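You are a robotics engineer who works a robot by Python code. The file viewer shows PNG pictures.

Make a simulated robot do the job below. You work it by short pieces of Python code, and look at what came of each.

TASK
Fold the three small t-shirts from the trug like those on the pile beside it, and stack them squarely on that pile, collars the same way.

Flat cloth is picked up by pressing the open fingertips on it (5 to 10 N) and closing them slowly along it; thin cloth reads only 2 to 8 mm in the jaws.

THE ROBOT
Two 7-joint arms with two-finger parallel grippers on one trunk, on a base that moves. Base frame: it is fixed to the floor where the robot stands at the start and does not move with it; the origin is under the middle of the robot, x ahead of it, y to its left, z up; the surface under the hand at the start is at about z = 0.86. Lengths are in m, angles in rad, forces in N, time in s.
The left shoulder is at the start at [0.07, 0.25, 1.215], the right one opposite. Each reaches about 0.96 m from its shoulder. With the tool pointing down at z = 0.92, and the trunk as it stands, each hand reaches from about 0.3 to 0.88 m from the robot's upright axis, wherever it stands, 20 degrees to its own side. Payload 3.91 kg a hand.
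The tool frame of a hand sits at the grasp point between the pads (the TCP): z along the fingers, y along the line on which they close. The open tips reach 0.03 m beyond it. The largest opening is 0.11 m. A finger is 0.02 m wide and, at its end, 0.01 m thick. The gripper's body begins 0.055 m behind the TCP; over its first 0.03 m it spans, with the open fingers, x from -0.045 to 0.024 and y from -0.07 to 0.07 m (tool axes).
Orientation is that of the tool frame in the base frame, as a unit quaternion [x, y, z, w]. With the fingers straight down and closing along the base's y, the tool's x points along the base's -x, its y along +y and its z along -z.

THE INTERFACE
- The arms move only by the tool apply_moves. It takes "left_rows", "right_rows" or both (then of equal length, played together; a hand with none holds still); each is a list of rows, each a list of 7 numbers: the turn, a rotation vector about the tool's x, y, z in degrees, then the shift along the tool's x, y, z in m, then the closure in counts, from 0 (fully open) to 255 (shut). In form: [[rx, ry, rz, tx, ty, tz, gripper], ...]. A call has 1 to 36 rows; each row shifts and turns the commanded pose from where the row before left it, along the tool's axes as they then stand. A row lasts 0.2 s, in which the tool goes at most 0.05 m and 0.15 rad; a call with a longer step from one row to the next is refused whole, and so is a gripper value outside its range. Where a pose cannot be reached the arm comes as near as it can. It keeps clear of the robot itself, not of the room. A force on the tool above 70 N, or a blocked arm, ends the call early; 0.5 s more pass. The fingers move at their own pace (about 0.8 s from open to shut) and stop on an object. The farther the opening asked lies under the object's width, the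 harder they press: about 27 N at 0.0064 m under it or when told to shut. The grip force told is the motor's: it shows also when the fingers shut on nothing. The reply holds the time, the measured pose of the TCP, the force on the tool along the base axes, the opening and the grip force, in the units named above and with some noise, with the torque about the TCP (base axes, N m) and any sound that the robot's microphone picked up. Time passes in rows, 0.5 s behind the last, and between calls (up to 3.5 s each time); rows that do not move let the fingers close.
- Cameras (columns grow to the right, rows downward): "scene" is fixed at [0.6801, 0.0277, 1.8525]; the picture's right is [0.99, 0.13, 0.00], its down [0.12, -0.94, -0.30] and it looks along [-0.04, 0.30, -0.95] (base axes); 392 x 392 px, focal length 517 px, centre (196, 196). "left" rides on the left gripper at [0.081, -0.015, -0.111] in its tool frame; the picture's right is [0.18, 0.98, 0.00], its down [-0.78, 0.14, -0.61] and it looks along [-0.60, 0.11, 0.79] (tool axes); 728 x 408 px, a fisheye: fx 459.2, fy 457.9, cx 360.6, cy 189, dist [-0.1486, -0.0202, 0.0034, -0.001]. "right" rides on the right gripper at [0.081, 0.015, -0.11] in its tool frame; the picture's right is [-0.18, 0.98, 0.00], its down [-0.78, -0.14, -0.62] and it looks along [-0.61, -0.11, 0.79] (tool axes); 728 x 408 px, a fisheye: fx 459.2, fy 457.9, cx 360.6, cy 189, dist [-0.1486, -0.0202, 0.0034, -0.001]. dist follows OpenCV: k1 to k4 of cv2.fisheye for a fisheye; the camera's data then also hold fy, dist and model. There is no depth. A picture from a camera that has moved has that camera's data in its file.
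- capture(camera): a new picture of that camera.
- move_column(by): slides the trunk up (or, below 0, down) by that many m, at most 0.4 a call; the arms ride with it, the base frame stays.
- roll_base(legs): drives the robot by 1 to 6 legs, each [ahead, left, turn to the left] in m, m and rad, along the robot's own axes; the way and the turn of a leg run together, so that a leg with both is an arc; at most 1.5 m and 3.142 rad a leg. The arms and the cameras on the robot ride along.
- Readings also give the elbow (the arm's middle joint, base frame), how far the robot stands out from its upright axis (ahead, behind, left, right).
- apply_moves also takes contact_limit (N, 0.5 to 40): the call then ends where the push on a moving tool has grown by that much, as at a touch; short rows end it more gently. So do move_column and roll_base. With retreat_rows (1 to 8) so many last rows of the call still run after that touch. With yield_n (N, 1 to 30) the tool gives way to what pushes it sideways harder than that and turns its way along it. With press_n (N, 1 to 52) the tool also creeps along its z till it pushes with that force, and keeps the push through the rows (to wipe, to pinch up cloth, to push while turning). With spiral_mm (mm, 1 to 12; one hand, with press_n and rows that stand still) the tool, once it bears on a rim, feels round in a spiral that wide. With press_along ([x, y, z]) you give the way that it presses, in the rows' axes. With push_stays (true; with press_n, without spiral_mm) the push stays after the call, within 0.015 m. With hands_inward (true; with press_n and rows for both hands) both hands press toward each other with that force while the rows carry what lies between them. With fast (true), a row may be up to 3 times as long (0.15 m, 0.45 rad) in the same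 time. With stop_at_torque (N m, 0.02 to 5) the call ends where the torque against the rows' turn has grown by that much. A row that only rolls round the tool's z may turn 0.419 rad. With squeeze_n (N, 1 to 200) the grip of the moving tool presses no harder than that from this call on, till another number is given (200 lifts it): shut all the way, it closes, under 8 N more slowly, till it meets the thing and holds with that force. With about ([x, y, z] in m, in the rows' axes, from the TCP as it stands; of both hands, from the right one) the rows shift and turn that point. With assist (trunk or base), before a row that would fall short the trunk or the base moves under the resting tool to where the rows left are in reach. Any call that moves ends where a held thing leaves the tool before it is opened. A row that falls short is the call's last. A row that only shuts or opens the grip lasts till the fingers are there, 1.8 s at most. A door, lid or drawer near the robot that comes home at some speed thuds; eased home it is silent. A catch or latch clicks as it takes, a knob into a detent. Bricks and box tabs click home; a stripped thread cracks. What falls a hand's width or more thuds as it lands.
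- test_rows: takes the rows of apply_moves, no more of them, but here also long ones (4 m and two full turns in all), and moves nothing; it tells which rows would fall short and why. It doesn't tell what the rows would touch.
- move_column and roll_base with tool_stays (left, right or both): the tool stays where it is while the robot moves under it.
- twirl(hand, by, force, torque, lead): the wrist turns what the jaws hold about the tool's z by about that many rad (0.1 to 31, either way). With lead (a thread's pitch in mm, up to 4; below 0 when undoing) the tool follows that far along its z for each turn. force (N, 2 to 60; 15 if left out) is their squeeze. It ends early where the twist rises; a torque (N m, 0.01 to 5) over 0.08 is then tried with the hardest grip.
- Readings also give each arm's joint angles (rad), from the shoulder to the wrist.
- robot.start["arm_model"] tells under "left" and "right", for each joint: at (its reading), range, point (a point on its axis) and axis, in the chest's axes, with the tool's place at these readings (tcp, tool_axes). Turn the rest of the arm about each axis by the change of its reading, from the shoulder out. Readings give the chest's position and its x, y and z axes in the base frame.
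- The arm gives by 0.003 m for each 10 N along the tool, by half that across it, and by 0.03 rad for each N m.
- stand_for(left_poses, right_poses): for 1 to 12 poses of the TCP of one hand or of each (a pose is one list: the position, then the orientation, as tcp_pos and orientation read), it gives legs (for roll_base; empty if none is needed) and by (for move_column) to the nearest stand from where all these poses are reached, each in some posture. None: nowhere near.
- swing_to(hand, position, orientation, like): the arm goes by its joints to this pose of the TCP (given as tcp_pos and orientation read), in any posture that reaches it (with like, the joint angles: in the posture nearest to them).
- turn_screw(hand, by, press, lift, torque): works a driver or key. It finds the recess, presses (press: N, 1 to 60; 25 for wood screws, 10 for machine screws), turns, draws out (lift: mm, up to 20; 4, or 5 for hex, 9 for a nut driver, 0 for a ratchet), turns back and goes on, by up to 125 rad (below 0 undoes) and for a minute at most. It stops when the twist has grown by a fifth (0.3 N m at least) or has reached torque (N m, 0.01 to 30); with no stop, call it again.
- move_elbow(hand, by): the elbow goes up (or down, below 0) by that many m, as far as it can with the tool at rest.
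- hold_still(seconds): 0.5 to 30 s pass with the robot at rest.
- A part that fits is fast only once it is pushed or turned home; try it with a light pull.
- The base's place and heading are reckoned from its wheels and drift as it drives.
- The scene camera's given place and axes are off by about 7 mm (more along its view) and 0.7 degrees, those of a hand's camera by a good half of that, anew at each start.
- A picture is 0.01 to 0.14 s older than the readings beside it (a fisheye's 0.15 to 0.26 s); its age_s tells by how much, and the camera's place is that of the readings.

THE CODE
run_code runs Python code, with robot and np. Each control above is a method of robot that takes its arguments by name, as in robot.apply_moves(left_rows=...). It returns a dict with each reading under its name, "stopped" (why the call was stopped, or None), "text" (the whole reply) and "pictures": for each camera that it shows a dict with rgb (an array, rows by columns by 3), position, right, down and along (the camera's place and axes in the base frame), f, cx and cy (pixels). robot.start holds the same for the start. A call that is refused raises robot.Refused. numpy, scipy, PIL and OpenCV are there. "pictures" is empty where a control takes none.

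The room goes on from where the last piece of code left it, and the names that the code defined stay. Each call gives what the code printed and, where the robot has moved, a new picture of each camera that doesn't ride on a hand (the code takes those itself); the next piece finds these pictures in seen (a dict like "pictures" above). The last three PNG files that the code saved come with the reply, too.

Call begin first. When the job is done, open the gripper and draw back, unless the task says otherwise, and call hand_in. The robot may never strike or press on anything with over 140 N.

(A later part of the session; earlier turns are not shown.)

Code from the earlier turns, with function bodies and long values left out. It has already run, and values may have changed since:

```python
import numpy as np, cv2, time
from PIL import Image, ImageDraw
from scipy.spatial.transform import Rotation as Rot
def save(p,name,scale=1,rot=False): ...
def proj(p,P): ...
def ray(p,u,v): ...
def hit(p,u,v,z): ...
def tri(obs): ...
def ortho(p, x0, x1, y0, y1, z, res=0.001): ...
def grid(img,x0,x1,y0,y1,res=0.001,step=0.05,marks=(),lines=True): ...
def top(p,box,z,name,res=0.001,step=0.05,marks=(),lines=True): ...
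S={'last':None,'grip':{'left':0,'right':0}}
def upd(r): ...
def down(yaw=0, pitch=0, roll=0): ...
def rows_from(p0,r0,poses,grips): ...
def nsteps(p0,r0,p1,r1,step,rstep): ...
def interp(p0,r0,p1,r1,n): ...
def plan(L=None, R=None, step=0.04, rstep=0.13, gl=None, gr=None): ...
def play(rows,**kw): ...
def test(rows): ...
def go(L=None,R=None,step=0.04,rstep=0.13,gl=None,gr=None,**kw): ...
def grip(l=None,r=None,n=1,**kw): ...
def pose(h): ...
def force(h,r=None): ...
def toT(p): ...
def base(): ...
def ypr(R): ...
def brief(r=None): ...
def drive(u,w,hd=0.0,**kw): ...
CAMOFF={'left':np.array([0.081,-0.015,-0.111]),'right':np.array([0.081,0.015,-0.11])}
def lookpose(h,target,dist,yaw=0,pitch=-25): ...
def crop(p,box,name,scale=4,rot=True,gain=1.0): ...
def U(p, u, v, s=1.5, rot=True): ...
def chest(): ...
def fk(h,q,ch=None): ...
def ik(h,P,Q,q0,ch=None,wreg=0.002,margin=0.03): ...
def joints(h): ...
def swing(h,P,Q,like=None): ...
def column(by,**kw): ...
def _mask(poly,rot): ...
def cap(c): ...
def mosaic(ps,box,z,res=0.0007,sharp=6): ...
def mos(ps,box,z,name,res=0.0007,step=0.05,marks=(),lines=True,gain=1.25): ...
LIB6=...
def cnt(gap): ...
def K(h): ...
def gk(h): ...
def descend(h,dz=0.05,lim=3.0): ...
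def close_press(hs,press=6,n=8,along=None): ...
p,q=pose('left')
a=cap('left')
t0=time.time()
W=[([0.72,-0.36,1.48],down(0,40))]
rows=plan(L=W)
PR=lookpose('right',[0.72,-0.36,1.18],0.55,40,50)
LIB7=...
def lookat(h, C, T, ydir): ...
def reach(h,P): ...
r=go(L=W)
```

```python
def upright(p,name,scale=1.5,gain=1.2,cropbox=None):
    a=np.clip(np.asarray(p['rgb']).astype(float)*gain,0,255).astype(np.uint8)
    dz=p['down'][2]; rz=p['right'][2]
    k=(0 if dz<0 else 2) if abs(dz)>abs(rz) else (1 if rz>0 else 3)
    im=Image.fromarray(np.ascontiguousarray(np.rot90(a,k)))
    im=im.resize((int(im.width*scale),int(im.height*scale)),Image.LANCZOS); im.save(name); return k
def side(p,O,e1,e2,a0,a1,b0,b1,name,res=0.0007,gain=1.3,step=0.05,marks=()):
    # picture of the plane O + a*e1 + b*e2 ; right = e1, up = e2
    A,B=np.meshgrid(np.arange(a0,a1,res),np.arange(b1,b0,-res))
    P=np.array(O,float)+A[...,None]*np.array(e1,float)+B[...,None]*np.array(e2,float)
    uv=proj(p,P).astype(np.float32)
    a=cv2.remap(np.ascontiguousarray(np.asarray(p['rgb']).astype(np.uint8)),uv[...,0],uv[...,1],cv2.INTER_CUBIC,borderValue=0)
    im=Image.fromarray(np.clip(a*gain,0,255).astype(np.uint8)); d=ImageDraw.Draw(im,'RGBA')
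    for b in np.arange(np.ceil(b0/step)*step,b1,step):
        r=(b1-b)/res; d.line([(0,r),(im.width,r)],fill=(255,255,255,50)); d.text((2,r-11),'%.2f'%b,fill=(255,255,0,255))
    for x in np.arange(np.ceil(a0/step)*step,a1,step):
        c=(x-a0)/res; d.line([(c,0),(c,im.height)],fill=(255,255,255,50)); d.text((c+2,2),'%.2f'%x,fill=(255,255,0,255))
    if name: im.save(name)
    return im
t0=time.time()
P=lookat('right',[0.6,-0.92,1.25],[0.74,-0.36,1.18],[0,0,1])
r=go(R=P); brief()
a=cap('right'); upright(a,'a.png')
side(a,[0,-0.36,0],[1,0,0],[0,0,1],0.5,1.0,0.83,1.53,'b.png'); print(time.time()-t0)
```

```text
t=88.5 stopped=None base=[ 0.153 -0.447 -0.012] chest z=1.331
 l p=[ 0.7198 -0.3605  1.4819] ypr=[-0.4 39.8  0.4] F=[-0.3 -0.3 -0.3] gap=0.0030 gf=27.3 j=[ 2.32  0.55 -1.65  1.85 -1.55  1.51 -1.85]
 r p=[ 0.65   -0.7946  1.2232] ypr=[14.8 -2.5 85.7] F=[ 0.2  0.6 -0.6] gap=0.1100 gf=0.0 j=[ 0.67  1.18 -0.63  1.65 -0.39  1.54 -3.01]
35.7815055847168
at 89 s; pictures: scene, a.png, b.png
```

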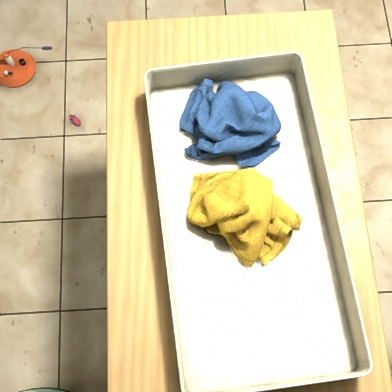

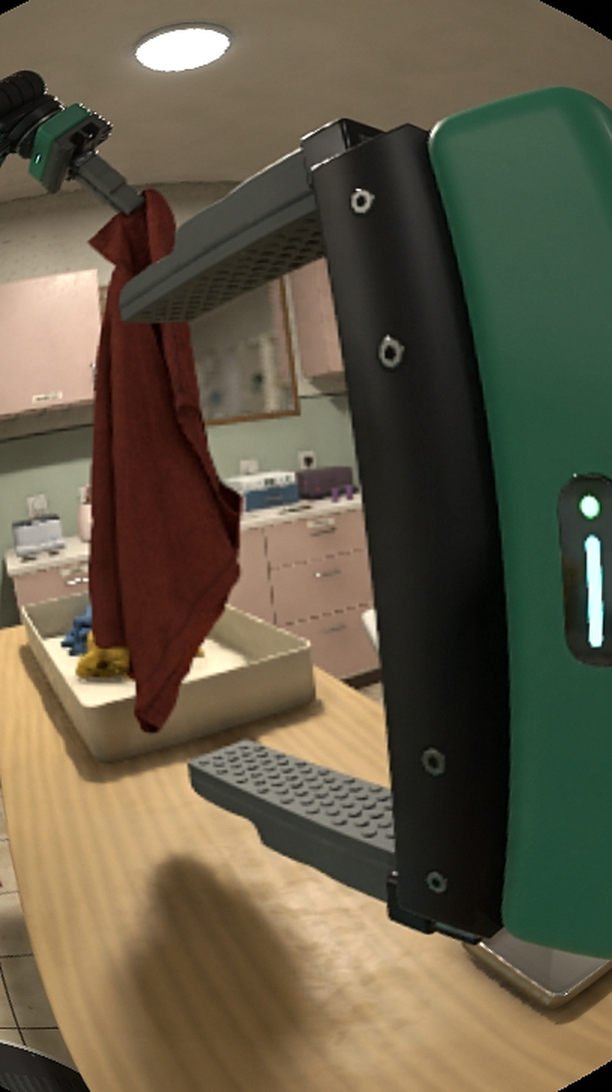

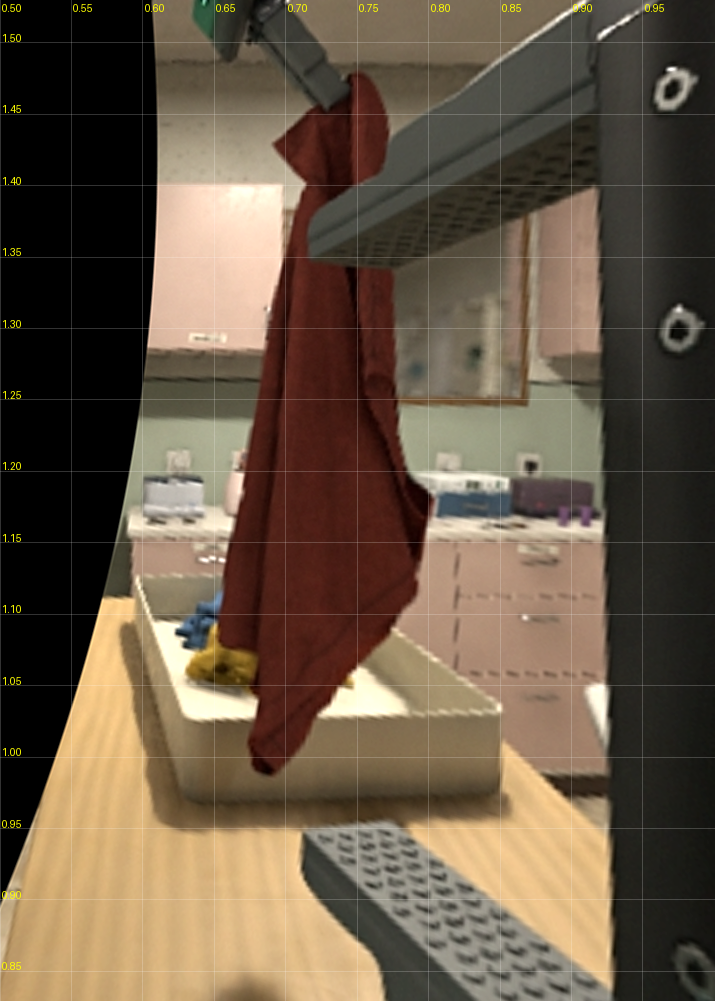

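```python
t0=time.time()
r=go(L=([0.76,-0.57,1.38],down(0,30)),R=([0.62,-0.88,1.25],down(0,0))); brief()
W=[([0.75,-0.56,1.32],down(0,25)),([0.68,-0.40,1.08],down(10,10)),([0.60,-0.25,0.93],down(20,0))]
print(test(plan(L=W)))
r=go(L=W,step=0.03); brief()
r=grip(l=0)
def survey(name='a.png',box=(0.45,1.08,-0.85,-0.08),res=0.0007,z=0.865,wc=-0.45,marks=()):
    r=go(L=(np.array([0.64,wc+0.125,1.33]),down(0,-28)),R=(np.array([0.64,wc-0.125,1.33]),down(0,-28)),gl=0,gr=0,step=0.048,rstep=0.145)
    a=cap('left'); b=cap('right')
    r=go(L=(np.array([0.73,wc+0.125,1.33]),down(0,-16)),R=(np.array([0.73,wc-0.125,1.33]),down(0,-16)),step=0.048,rstep=0.145)
    c=cap('left'); d=cap('right')
    S['sv']=[a,b,c,d]
    return mos([a,b,c,d],box,z,name,res,marks=marks)
p,q=pose('left'); r=go(L=(p+[0,0,0.12],q))
m=survey(); print(time.time()-t0)
```

```text
t=91.5 stopped=None base=[ 0.153 -0.447 -0.012] chest z=1.334
 l p=[ 0.761  -0.5686  1.3813] ypr=[-0.2 30.1 -0.4] F=[-0.4 -0.9 -1.2] gap=0.0030 gf=27.2 j=[ 2.12  0.04 -1.68  1.44 -1.54  1.46 -1.73]
 r p=[ 0.6201 -0.8788  1.2504] ypr=[-0.1 -0.  -0.2] F=[ 0.2 -0.1 -0.2] gap=0.1100 gf=0.0 j=[ 1.16  1.28 -0.77  2.02 -1.51  1.98 -2.44]
every row is in reach
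t=96.6 stopped=None base=[ 0.153 -0.447 -0.012] chest z=1.327
 l p=[ 0.5948 -0.252   0.9286] ypr=[20.5 -0.3  0.3] F=[-0.1 -0.4  0.2] gap=0.0030 gf=27.2 j=[ 1.57  0.74 -2.21  2.09 -1.92  1.03 -1.34]
 r p=[ 0.6206 -0.879   1.2503] ypr=[-0.1 -0.  -0.1] F=[0.1 0.5 0.3] gap=0.1100 gf=0.0 j=[ 1.19  1.28 -0.8   2.02 -1.5   1.98 -2.45]
71.81643891334534
at 103 s; pictures: scene, a.png
```

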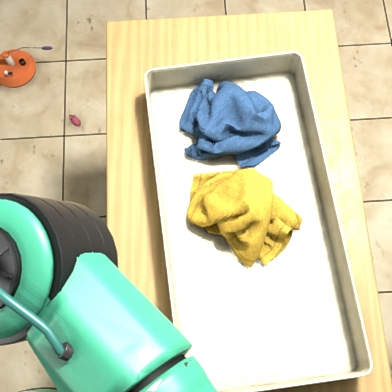

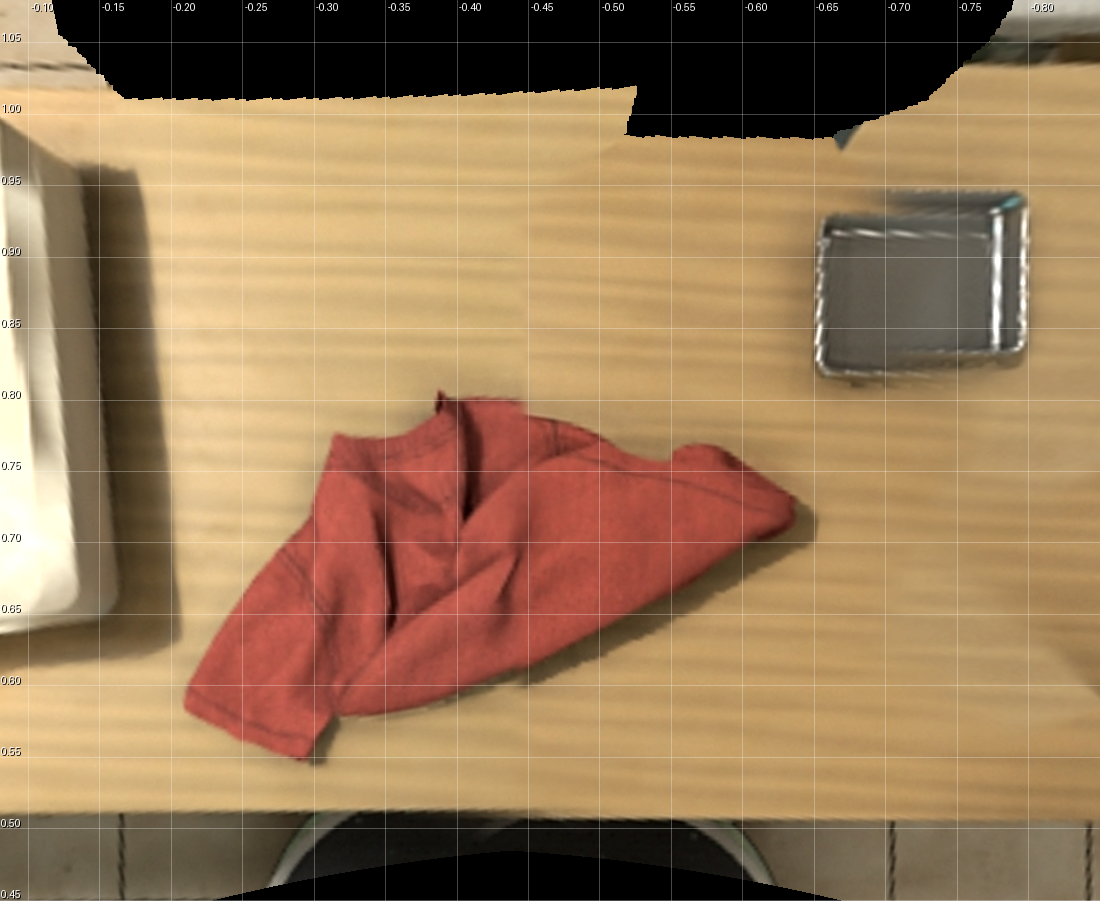

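```python
t0=time.time()
P=lookpose('left',[0.73,-0.39,0.87],0.34,0,-15); print(P[0])
r=go(L=P,R=([0.66,-0.75,1.25],down(0,0))); brief()
a=cap('left'); save(np.clip(a['rgb']*1.3,0,255),'b.png',1.5,True)
m=mos([a],(0.6,0.87,-0.62,-0.2),0.87,'a.png',0.00035,lines=False,gain=1.5); print(time.time()-t0)
```

```text
[ 0.70316502 -0.39536338  1.072509  ]
t=105.3 stopped=None base=[ 0.153 -0.447 -0.012] chest z=1.327
 l p=[ 0.7047 -0.3988  1.0734] ypr=[  0.2 -15.1   0. ] F=[-0.5  0.1 -0.2] gap=0.1095 gf=0.1 j=[ 1.71  0.37 -1.94  1.62 -1.2   1.35 -1.99]
 r p=[ 0.6597 -0.7515  1.2481] ypr=[-0.2 -0.2  0.4] F=[0.6 0.7 0. ] gap=0.1100 gf=0.1 j=[ 1.97  1.05 -1.75  2.   -1.32  1.64 -2.2 ]
5.912703275680542
at 105 s; pictures: scene, b.png, a.png
```

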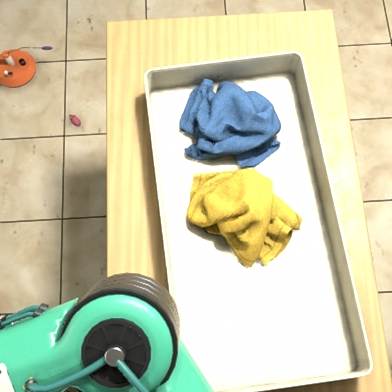

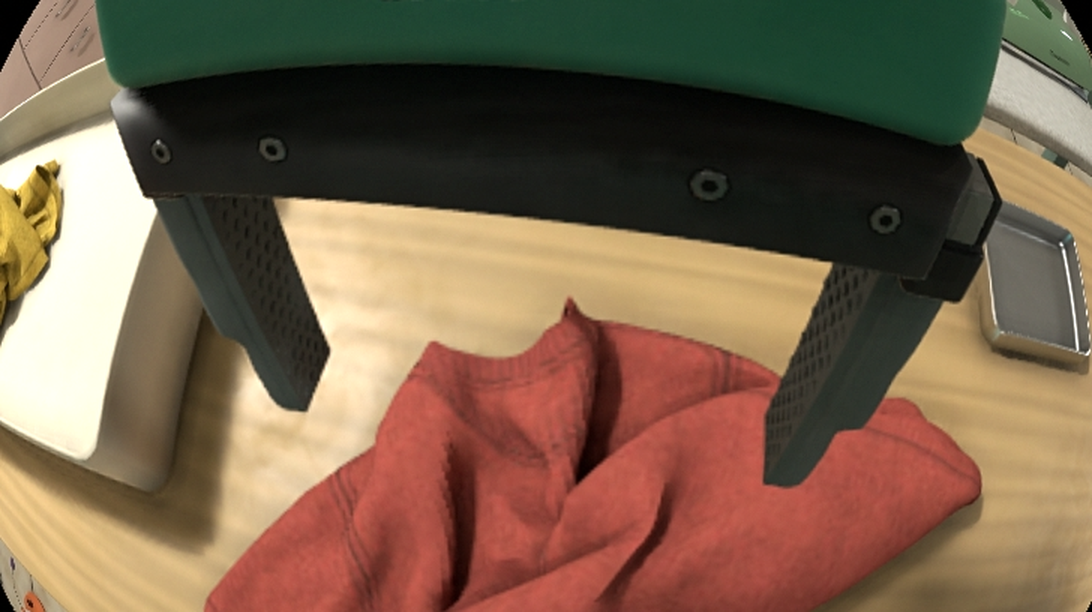

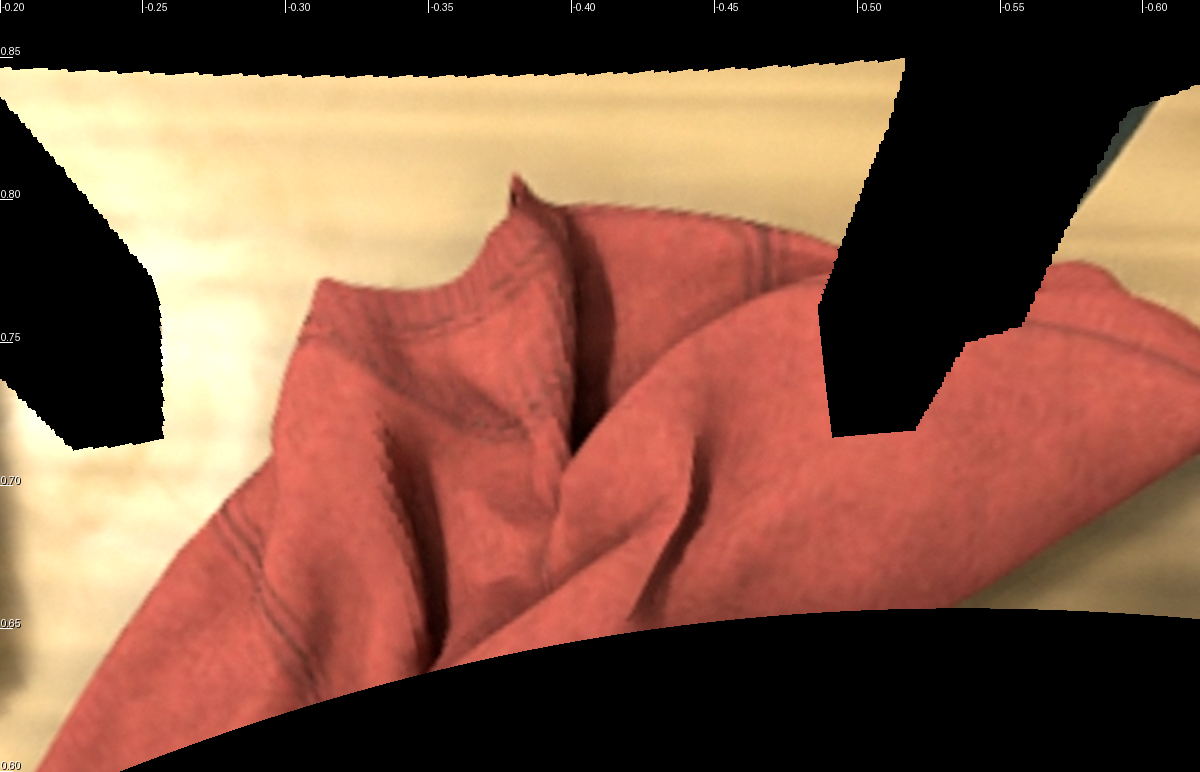

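```python
LIB8=r'''
ZT=0.860
def tip(P,R): return (np.array(P,float)-R.apply([0,0,0.03]),R)
def tippos(h):
    p,q=pose(h); return p+q.apply([0,0,0.03])
def aimpic(h,name,z=0.864,half=0.07,res=0.0002,gain=1.4):
    p=cap(h); t=tippos(h); q=pose(h)[1]; g=S['last'][h+'_finger_gap']
    a=np.clip(np.asarray(p['rgb']).astype(float)*gain,0,255).astype(np.uint8)
    im=Image.fromarray(np.ascontiguousarray(a[::-1,::-1])).resize((1092,612),Image.LANCZOS); d=ImageDraw.Draw(im)
    ex=q.apply([1,0,0]); ex[2]=0; ex/=np.linalg.norm(ex); ey=q.apply([0,1,0]); ey[2]=0; ey/=np.linalg.norm(ey); c=np.array([t[0],t[1],z])
    for s in(1,-1):
        pts=[c+ex*a_+ey*s*b_ for a_,b_ in((-.01,g/2),(.01,g/2),(.01,g/2+.01),(-.01,g/2+.01),(-.01,g/2))]
        uv=proj(p,np.array(pts)); d.line([((727-u+.5)*1.5,(407-v+.5)*1.5) for u,v in uv],fill=(0,255,255),width=1)
    im=im.crop((150,170,950,612))
    if name: im.save(name)
    return p,im
def aim2(name='a.png',z=0.864):
    pl,a=aimpic('left',None,z); pr,b=aimpic('right',None,z)
    im=Image.new('RGB',(1600,442)); im.paste(a,(0,0)); im.paste(b,(800,0)); im.save(name); return pl,pr
def pinch(hs,press=6,n=8,dz=0.04):
    W={K(h):(pose(h)[0]-np.array([0,0,dz]),pose(h)[1]) for h in hs}
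    rows=plan(**W,step=0.005)
    r=upd(robot.apply_moves(**{h+'_rows':rows[h][:36] for h in hs},contact_limit=3.0))
    print('touch',[np.round(tippos(h),4) for h in hs],r['stopped'] is not None)
    al=pose(hs[0])[1].inv().apply([0,0,-1])
    if len(hs)==2 and np.linalg.norm(al-pose(hs[1])[1].inv().apply([0,0,-1]))>0.1: al=None
    return close_press(hs,press,n,al)
'''
open('lib8.py','w').write(LIB8); exec(LIB8)
RL=down(140,-15); RR=down(-101,-15)
L=[([0.68,-0.25,1.1],down(70,-10)),tip([0.688,-0.285,1.0],RL),tip([0.688,-0.285,0.90],RL)]
R=[([0.74,-0.6,1.15],down(-50,-10)),tip([0.789,-0.447,1.0],RR),tip([0.789,-0.447,0.90],RR)]
print(test(plan(L=L,R=R)))
```

```text
every row is in reach
at 105 s; pictures: scene
```

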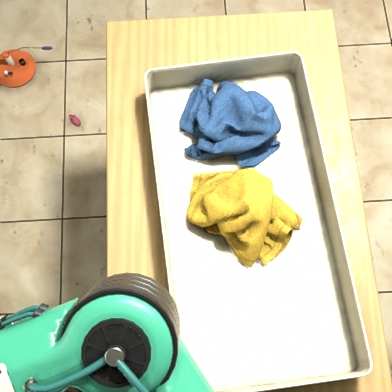

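```python
t0=time.time()
r=go(L=L,R=R,gl=cnt(0.04),gr=cnt(0.035)); brief()
aim2(); print(time.time()-t0)
```

```text
t=111.1 stopped=None base=[ 0.153 -0.447 -0.012] chest z=1.329
 l p=[ 0.6815 -0.2793  0.9306] ypr=[140.1 -15.2   0. ] F=[-0.4  0.4 -0.2] gap=0.0403 gf=0.1 j=[ 1.57  0.72 -2.18  1.96 -2.05  0.8   0.76]
 r p=[ 0.7913 -0.4545  0.9297] ypr=[-101.1  -15.     0.4] F=[-0.4  0.4  0.1] gap=0.0350 gf=0.1 j=[ 1.46  0.27 -1.99  1.36 -1.51  0.86 -0.31]
9.8391854763031
at 111 s; pictures: scene, a.png
```

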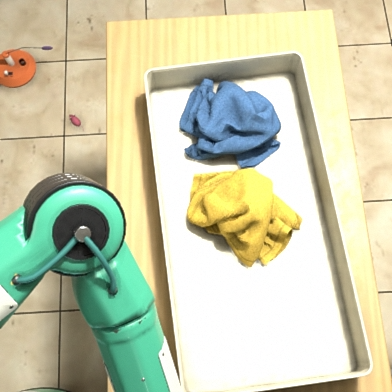

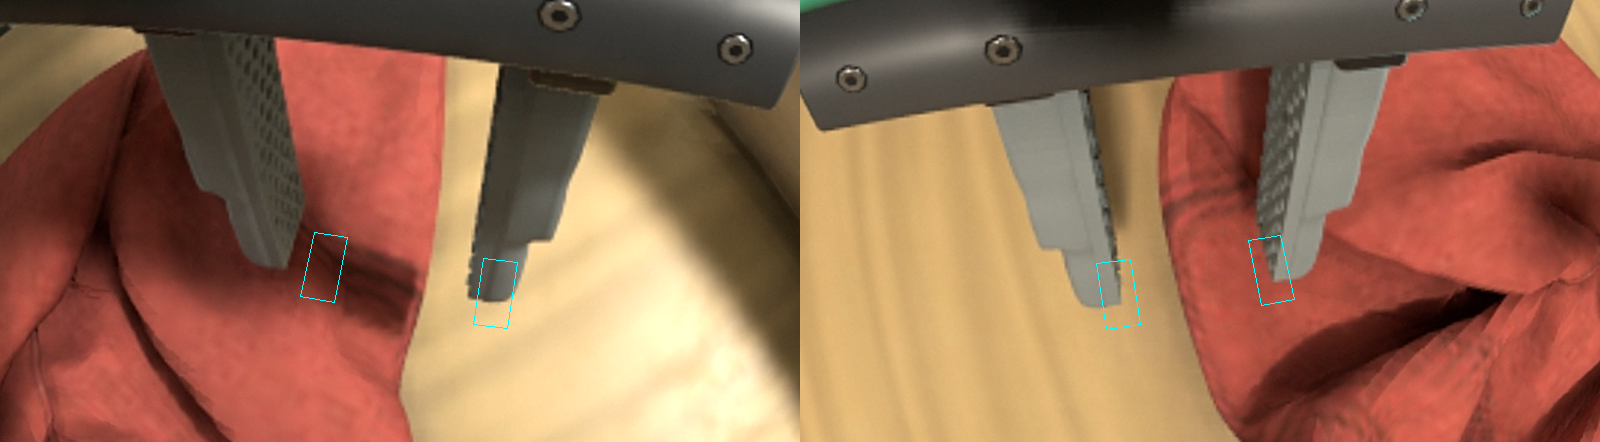

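```python
t0=time.time()
r=pinch(['left','right'],press=6,n=6,dz=0.05); brief()
pl_,ql=pose('left'); pr_,qr=pose('right')
r=go(L=(pl_+[0,0,0.06],ql),R=(pr_+[0,0,0.06],qr),step=0.02); brief()
aim2(); print(time.time()-t0)
```

```text
touch [array([ 0.6874, -0.2853,  0.865 ]), array([ 0.793 , -0.4471,  0.8642])] True
t=120.5 stopped=None base=[ 0.153 -0.447 -0.012] chest z=1.335
 l p=[ 0.6809 -0.2801  0.8928] ypr=[140.1 -15.5   0.3] F=[-1.5 -0.5  7.3] gap=0.0054 gf=4.3 j=[ 1.48  0.69 -2.19  1.88 -2.12  0.75  0.78]
 r p=[ 0.7909 -0.4551  0.8928] ypr=[-101.1  -15.     0.2] F=[0. 0. 5.] gap=0.0024 gf=7.6 j=[ 1.4   0.24 -2.    1.29 -1.52  0.82 -0.35]
t=122.4 stopped=None base=[ 0.153 -0.447 -0.012] chest z=1.338
 l p=[ 0.6803 -0.2785  0.9509] ypr=[140.1 -15.4   0.2] F=[-0.8  0.7 -0.8] gap=0.0048 gf=3.3 j=[ 1.58  0.73 -2.17  1.97 -2.03  0.82  0.75]
 r p=[ 0.7898 -0.4533  0.9509] ypr=[-101.1  -15.     0.2] F=[-0.3  0.2 -0.1] gap=0.0023 gf=7.5 j=[ 1.48  0.28 -1.98  1.39 -1.5   0.87 -0.3 ]
73.186363697052
at 123 s; pictures: scene, a.png
```

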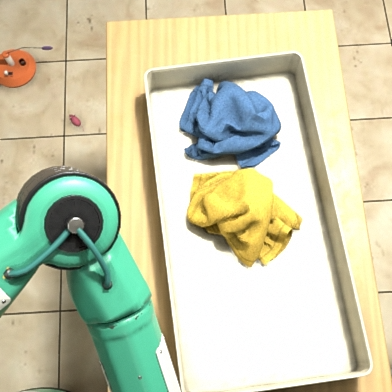

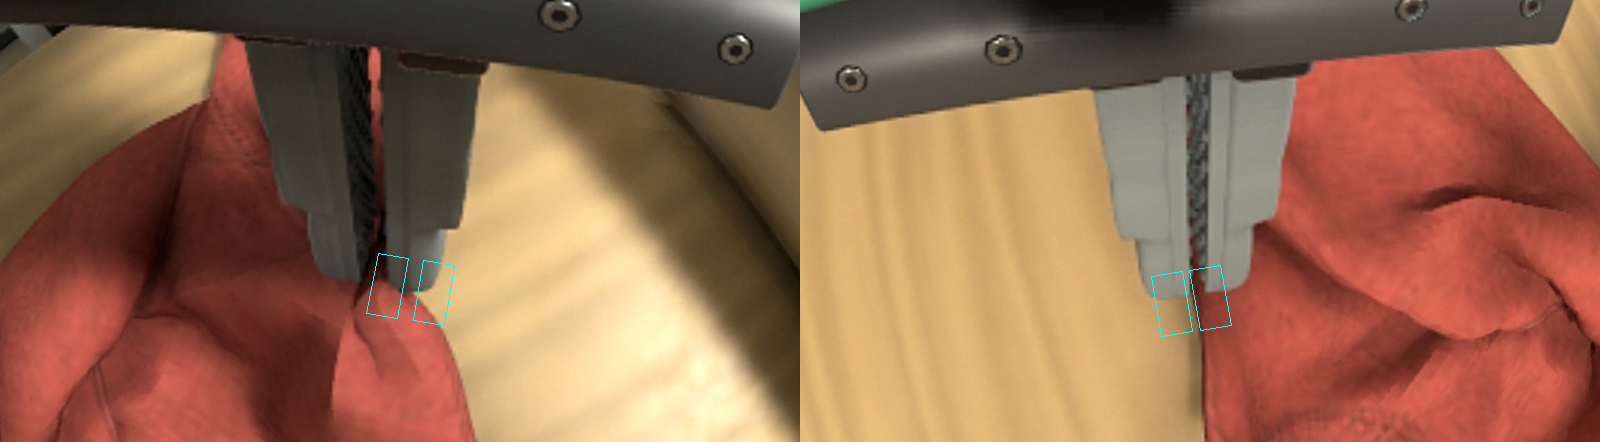

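```python
print(r['text'][-500:])
r=grip(l=255,r=255,n=2); brief()
```

```text
ght_joint angles: [1.485, 0.281, -1.984, 1.391, -1.501, 0.871, -0.297]
right_elbow: [0.7451, -0.672, 1.2982]
left joints allow a turn about the tool's z of: [4.014, -2.443]
right joints allow a turn about the tool's z of: [3.316, -2.618]
trunk travel left (down, up): [-0.77, 0.17]
robot x, y, heading: [0.2319, -0.4119, 0.171]
stands out: [0.689, 0.29, 0.588, 0.425]
chest position: [0.2427, -0.4109, 1.3376]
chest axes: [[0.9848, 0.1739, -0.0043], [-0.1739, 0.9848, -0.0008], [0.0041, 0.0015, 1.0]]
t=123.0 stopped=None base=[ 0.153 -0.447 -0.012] chest z=1.338
 l p=[ 0.6803 -0.2786  0.9508] ypr=[140.1 -15.4   0.2] F=[-0.6  0.2 -0.2] gap=0.0048 gf=2.7 j=[ 1.58  0.73 -2.17  1.97 -2.03  0.82  0.75]
 r p=[ 0.7901 -0.4536  0.9509] ypr=[-101.1  -15.     0.2] F=[-1.   0.4  0.4] gap=0.0023 gf=7.3 j=[ 1.48  0.28 -1.98  1.39 -1.5   0.87 -0.3 ]
at 123 s; pictures: scene
```

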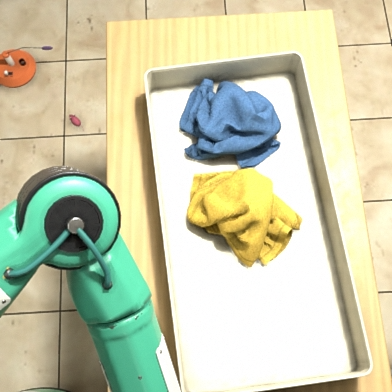

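```python
r=grip(l=255,n=3); brief(); 
if r['left_grasp_force']<15:
    r=grip(l=255,n=3,squeeze_n=25); brief()
print(r['text'][-300:])
```

```text
t=123.7 stopped=None base=[ 0.153 -0.447 -0.012] chest z=1.338
 l p=[ 0.6803 -0.2786  0.9508] ypr=[140.1 -15.4   0.2] F=[-0.8 -0.9 -0.1] gap=0.0048 gf=3.0 j=[ 1.58  0.73 -2.17  1.97 -2.03  0.82  0.75]
 r p=[ 0.7901 -0.4536  0.9508] ypr=[-101.1  -15.     0.2] F=[-0.1 -0.5 -0.5] gap=0.0023 gf=7.3 j=[ 1.48  0.28 -1.98  1.39 -1.5   0.87 -0.3 ]
t=124.4 stopped=None base=[ 0.153 -0.447 -0.012] chest z=1.338
 l p=[ 0.6803 -0.2786  0.9507] ypr=[140.1 -15.4   0.2] F=[-0.3 -0.5 -0.4] gap=0.0048 gf=2.4 j=[ 1.58  0.73 -2.17  1.97 -2.03  0.82  0.75]
 r p=[ 0.7901 -0.4536  0.9508] ypr=[-101.1  -15.     0.2] F=[-0.3 -0.2 -0.1] gap=0.0023 gf=7.4 j=[ 1.48  0.28 -1.98  1.39 -1.5   0.87 -0.3 ]
about the tool's z of: [4.014, -2.443]
trunk travel left (down, up): [-0.77, 0.17]
robot x, y, heading: [0.2319, -0.4119, 0.171]
stands out: [0.689, 0.29, 0.588, 0.425]
chest position: [0.2428, -0.411, 1.3376]
chest axes: [[0.9848, 0.1739, -0.0044], [-0.1739, 0.9848, -0.0007], [0.0042, 0.0015, 1.0]]
at 124 s; pictures: scene
```

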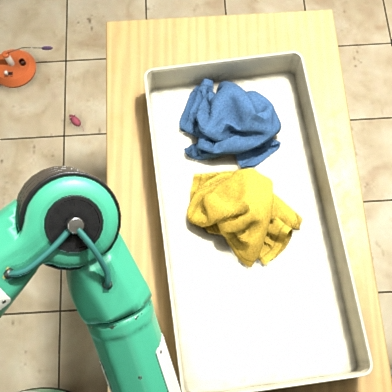

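```python
r=grip(l=246,n=1,squeeze_n=200); print(r['left_finger_gap'],r['left_grasp_force'],r['time_s'])
r=grip(l=255,n=1); print(r['left_finger_gap'],r['left_grasp_force'],r['time_s'])
aim2()
```

```text
0.0048 2.8 124.8
0.0048 3.3 130.0
at 130 s; pictures: scene, a.png
```

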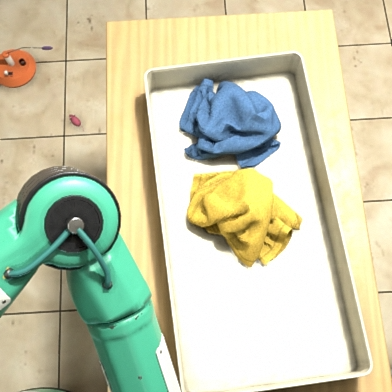

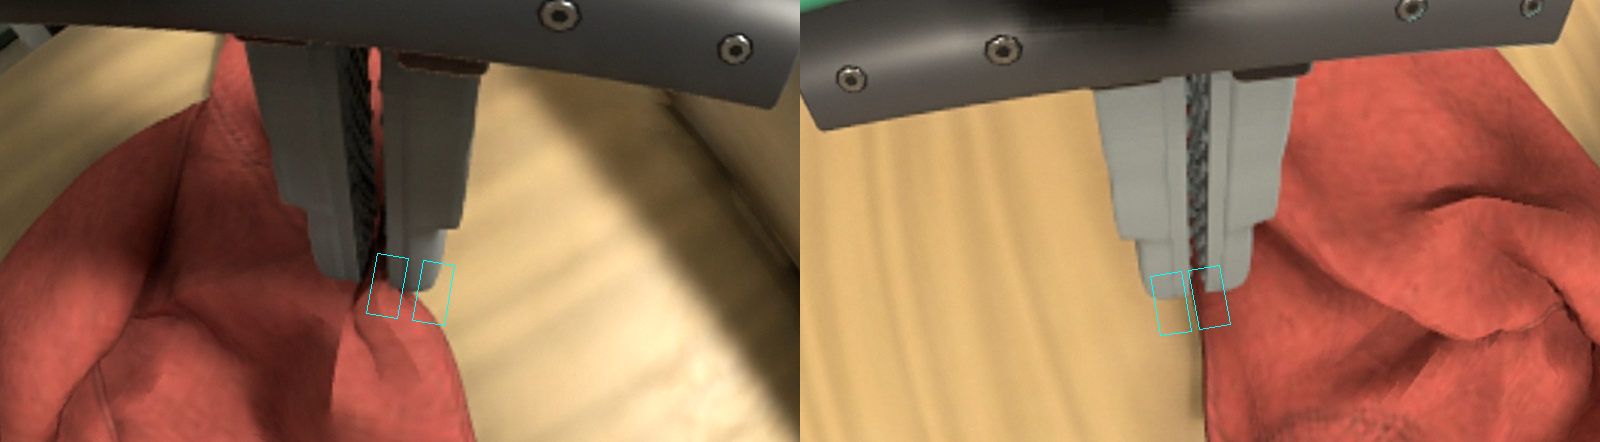

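```python
t0=time.time()
L=[tip([0.72,-0.30,1.1],down(115,-15)),tip([0.76,-0.31,1.32],down(90,-15))]
R=[tip([0.78,-0.49,1.1],down(-95,-15)),tip([0.76,-0.53,1.32],down(-90,-15))]
print(test(plan(L=L,R=R)))
r=go(L=L,R=R,step=0.03); brief()
a=cap('left'); b=cap('right')
def two(a,b,name,gain=1.3,s=1.1):
    im=np.concatenate([np.clip(np.asarray(p['rgb'])[::-1,::-1]*gain,0,255) for p in(a,b)],1); save(im,name,s)
two(a,b,'a.png'); print(time.time()-t0)
```

```text
every row is in reach
t=133.6 stopped=None base=[ 0.153 -0.447 -0.012] chest z=1.331
 l p=[ 0.7609 -0.3057  1.349 ] ypr=[ 90.2 -14.8   0.1] F=[0.1 0.1 0. ] gap=0.0033 gf=27.4 j=[ 2.06  0.66 -1.75  1.6  -1.03  1.48 -0.63]
 r p=[ 0.7589 -0.5399  1.3478] ypr=[-90.2 -15.1  -0. ] F=[-0.5  0.3  0.2] gap=0.0023 gf=8.0 j=[ 2.01  0.54 -1.67  1.56 -1.06  1.47 -0.55]
35.311399936676025
at 134 s; pictures: scene, a.png
```

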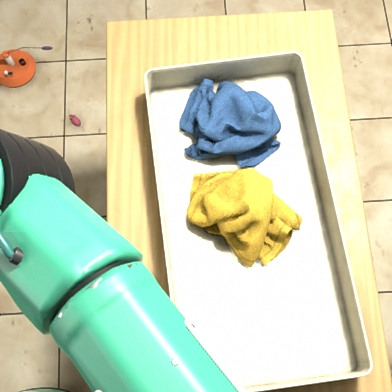

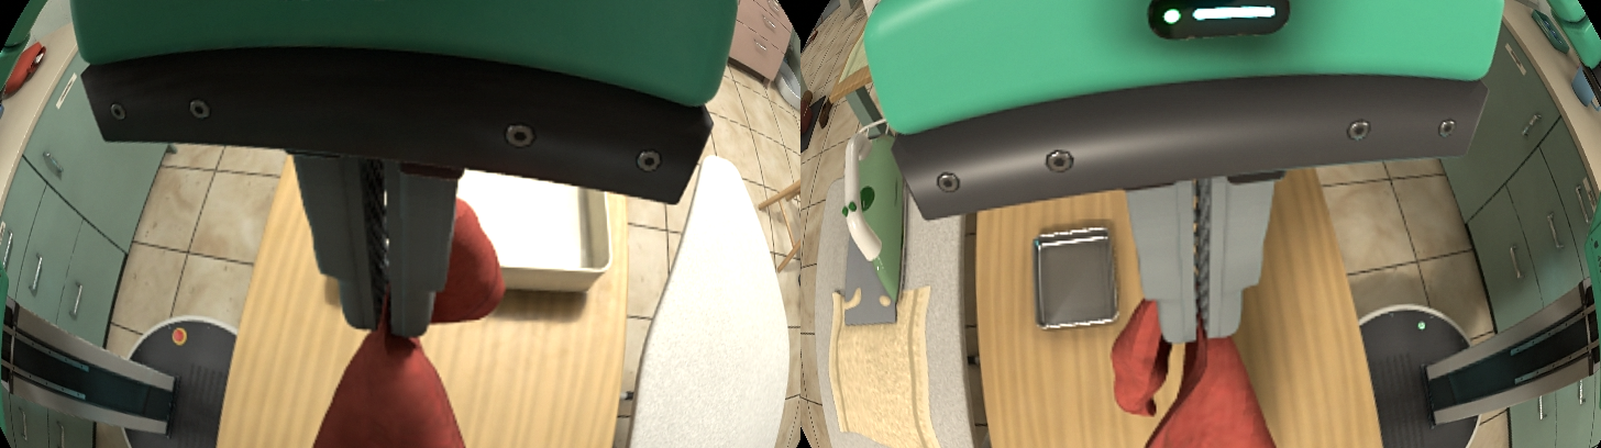

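```python
t0=time.time()
def tension():
    r=play({h:[[0,0,0,0,0,0,S['grip'][h]]]*3 for h in('left','right')})
    d=tippos('left')-tippos('right'); n=np.linalg.norm(d); d/=n
    return round(n,4),round(float(-force('left')@d),2),round(float(force('right')@d),2)
print(tension())
for s in(0.235,0.25):
    r=go(L=tip([0.76,-0.42+s/2,1.32],down(90,-15)),R=tip([0.76,-0.42-s/2,1.32],down(-90,-15)))
    T=tension(); print(T)
    if (T[1]+T[2])/2>1.2: break
a=cap('left'); b=cap('right'); two(a,b,'a.png'); brief(); print(time.time()-t0)
```

```text
(np.float64(0.2187), 0.59, -0.18)
(np.float64(0.234), -0.18, 0.69)
(np.float64(0.2499), 0.59, 0.73)
t=139.8 stopped=None base=[ 0.153 -0.447 -0.012] chest z=1.331
 l p=[ 0.7604 -0.2884  1.3489] ypr=[ 89.7 -15.   -0.4] F=[-0.1 -0.6 -1. ] gap=0.0033 gf=27.5 j=[ 2.06  0.7  -1.75  1.61 -1.04  1.49 -0.66]
 r p=[ 0.7611 -0.5539  1.349 ] ypr=[-90.  -15.1   0.4] F=[-0.1  0.7 -0.5] gap=0.0023 gf=7.9 j=[ 2.01  0.57 -1.67  1.57 -1.07  1.48 -0.57]
33.872000217437744
at 140 s; pictures: scene, a.png
```

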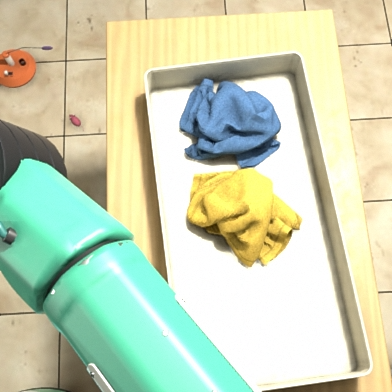

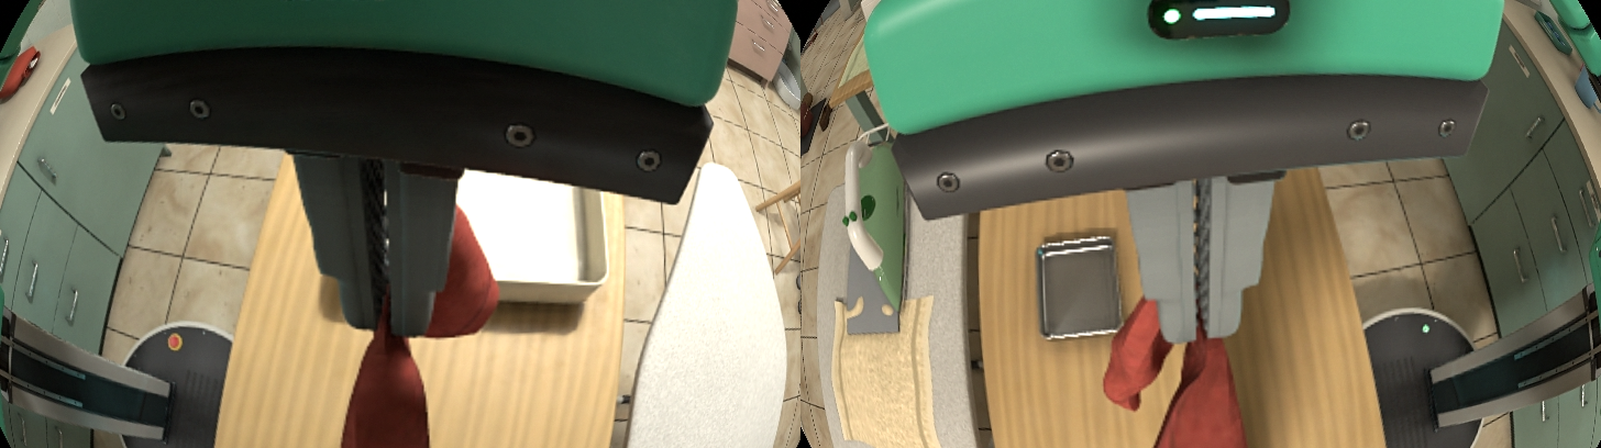

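```python
t0=time.time()
def both(u,z,s,wc=-0.42,fw=0,out=15):
    Rl=Rot.from_euler('y',-fw,degrees=True)*down(90,-out); Rr=Rot.from_euler('y',-fw,degrees=True)*down(-90,-out)
    return tip([u,wc+s/2,z],Rl),tip([u,wc-s/2,z],Rr)
def goboth(lst,**kw):
    L=[a for a,b in lst]; R=[b for a,b in lst]
    t=test(plan(L=L,R=R,step=kw.get('step',0.04)))
    if 'every row' not in t:
        print(t)
        if not kw.pop('force',False): return None
    kw.pop('force',None)
    return go(L=L,R=R,**kw)
path=[both(1.0,1.31,0.25,fw=30)]
path2=[both(0.99,1.27,0.25,fw=30),both(0.92,1.20,0.25,fw=30),both(0.62,0.92,0.25,fw=25),both(0.555,0.878,0.25,fw=25)]
print(test(plan(L=[a for a,b in path+path2],R=[b for a,b in path+path2])))
```

```text
every row is in reach
at 141 s; pictures: scene
```

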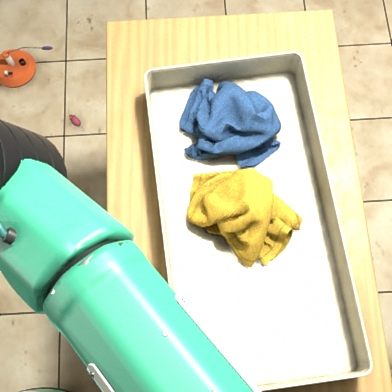

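```python
t0=time.time()
r=goboth(path,step=0.03); 
r=goboth(path2,step=0.03); brief()
a=cap('left'); b=cap('right'); two(a,b,'b.png')
r=grip(l=cnt(0.03),r=cnt(0.03))
r=goboth([both(0.53,0.93,0.26,fw=20),both(0.56,1.05,0.30,fw=0)])
m=survey(); print(time.time()-t0)
```

```text
t=149.2 stopped=None base=[ 0.153 -0.447 -0.012] chest z=1.328
 l p=[ 0.5401 -0.2863  0.9058] ypr=[ 83.6 -13.4 -25.7] F=[-0.5 -0.9  1.3] gap=0.0032 gf=27.2 j=[ 1.12  0.92 -2.01  2.32 -2.87  1.03  0.21]
 r p=[ 0.5423 -0.5516  0.9006] ypr=[-83.8 -13.9  25.9] F=[ 0.9  1.  -0.8] gap=0.0022 gf=7.2 j=[ 1.23  0.68 -2.12  2.26 -2.85  1.09  0.39]
91.52377462387085
at 157 s; pictures: scene, b.png, a.png
```

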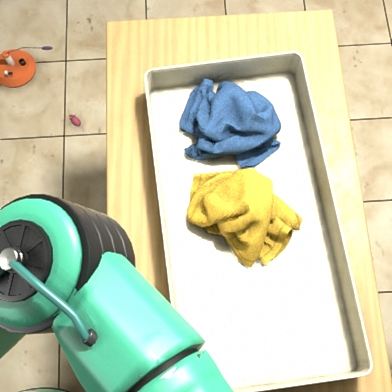

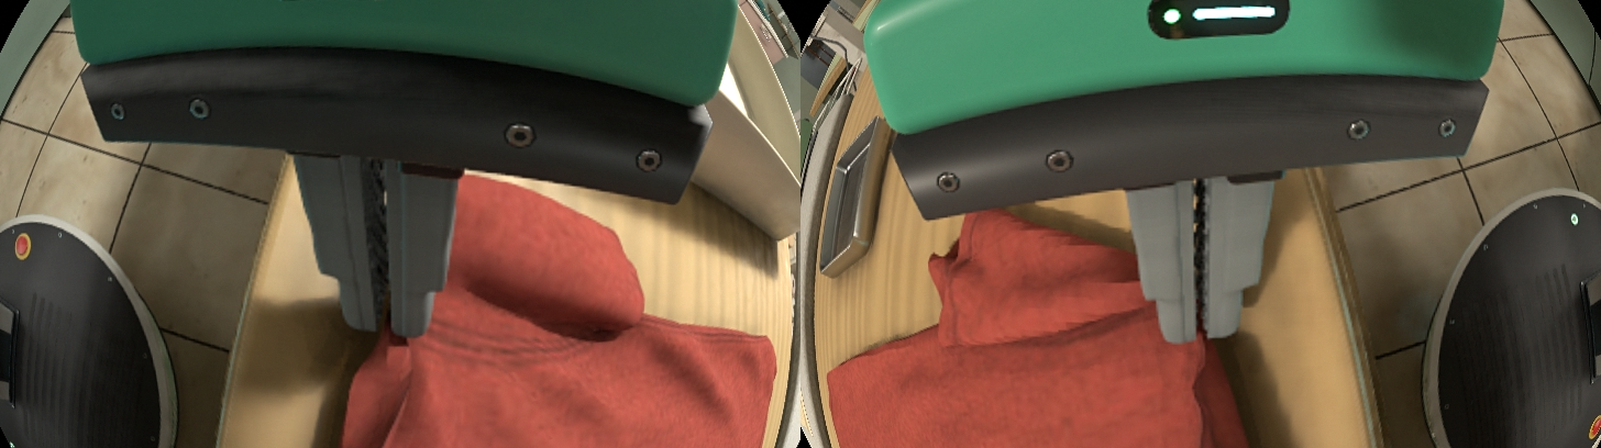

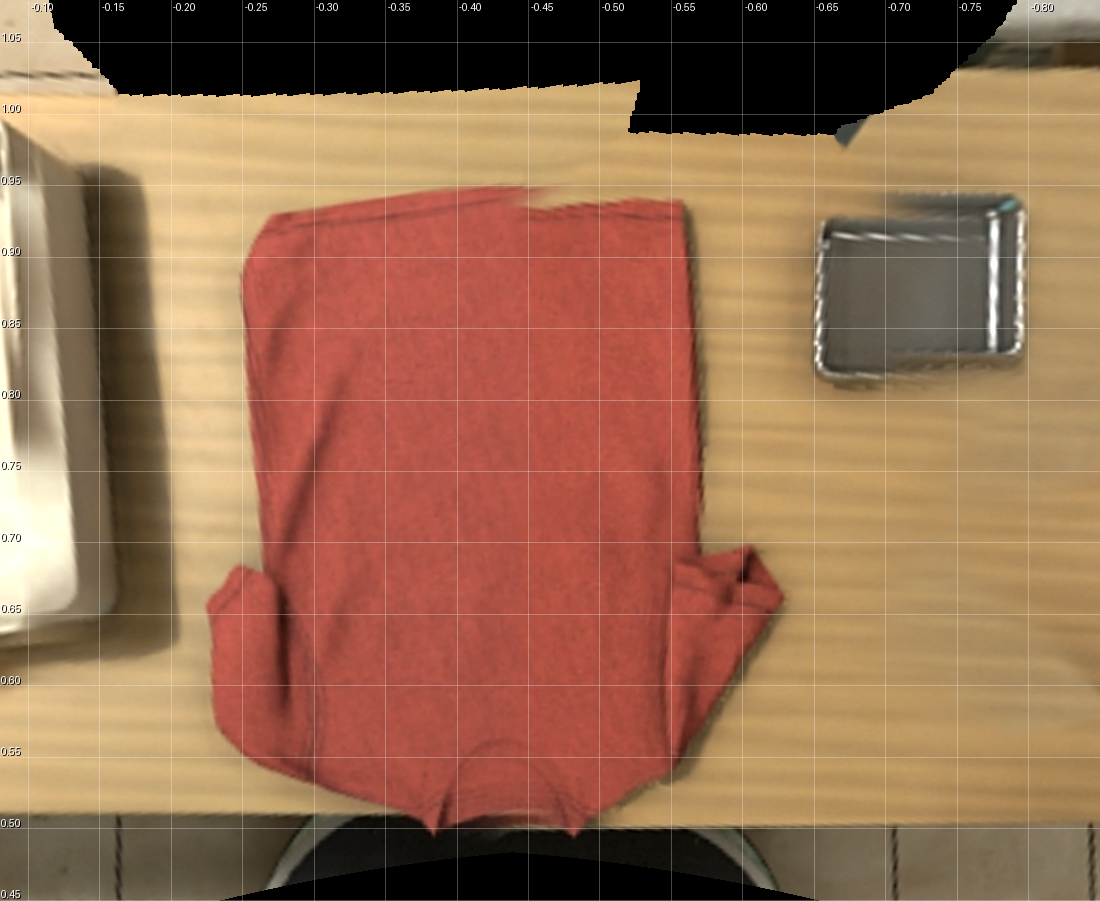

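```python
t0=time.time()
def still(n=2):
    return play({'left':[[0,0,0,0,0,0,S['grip']['left']]]*n})
def cap(c):
    r=robot.capture(camera=c); p=toT(r['pictures'][c]); p['cam']=c; p['tp'],p['tq']=pose(c); return p
CAL=[]
park={'left':(np.array([0.6,-0.05,1.25]),down(0,0)),'right':(np.array([0.62,-0.85,1.25]),down(0,0))}
for h,sg in(('left',1),('right',-1)):
    o='right' if h=='left' else 'left'
    r=go(**{K(o):park[o]})
    for T,d,yaw,pit in(([0.58,-0.43,0.86],0.36,0,-25),([0.86,-0.41,0.86],0.45,0,-5),([0.75,-0.42,0.86],0.55,sg*45,-15),([0.72,-0.42+sg*0.1,0.86],0.5,sg*90,-20),([0.72,-0.42-sg*0.06,0.86],0.5,sg*90,-28),([0.62,-0.42,0.86],0.45,sg*170,-22)):
        P=lookpose(h,T,d,yaw,pit); t=test(plan(**{K(h):P}))
        if 'every row' not in t: print(h,T,yaw,t[:150]); continue
        r=go(**{K(h):P},step=0.048,rstep=0.145); still(); CAL.append(cap(h))
    r=go(**{K(h):[(np.array([0.62,-0.42+sg*0.25,1.25]),down(sg*80,0)),park[h]]},step=0.048,rstep=0.145)
print(len(CAL),time.time()-t0)
mos([CAL[0]],(0.46,0.74,-0.66,-0.18),0.864,'a.png',0.0004,lines=False,gain=1.5)
ims=[np.asarray(p['rgb'])[::-1,::-1] for p in CAL]
while len(ims)%3: ims.append(np.zeros_like(ims[0]))
save(np.concatenate([np.concatenate(ims[i:i+3],1) for i in range(0,len(ims),3)],0),'b.png',0.7)
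```

```text
12 59.39666986465454
at 202 s; pictures: scene, a.png, b.png
```

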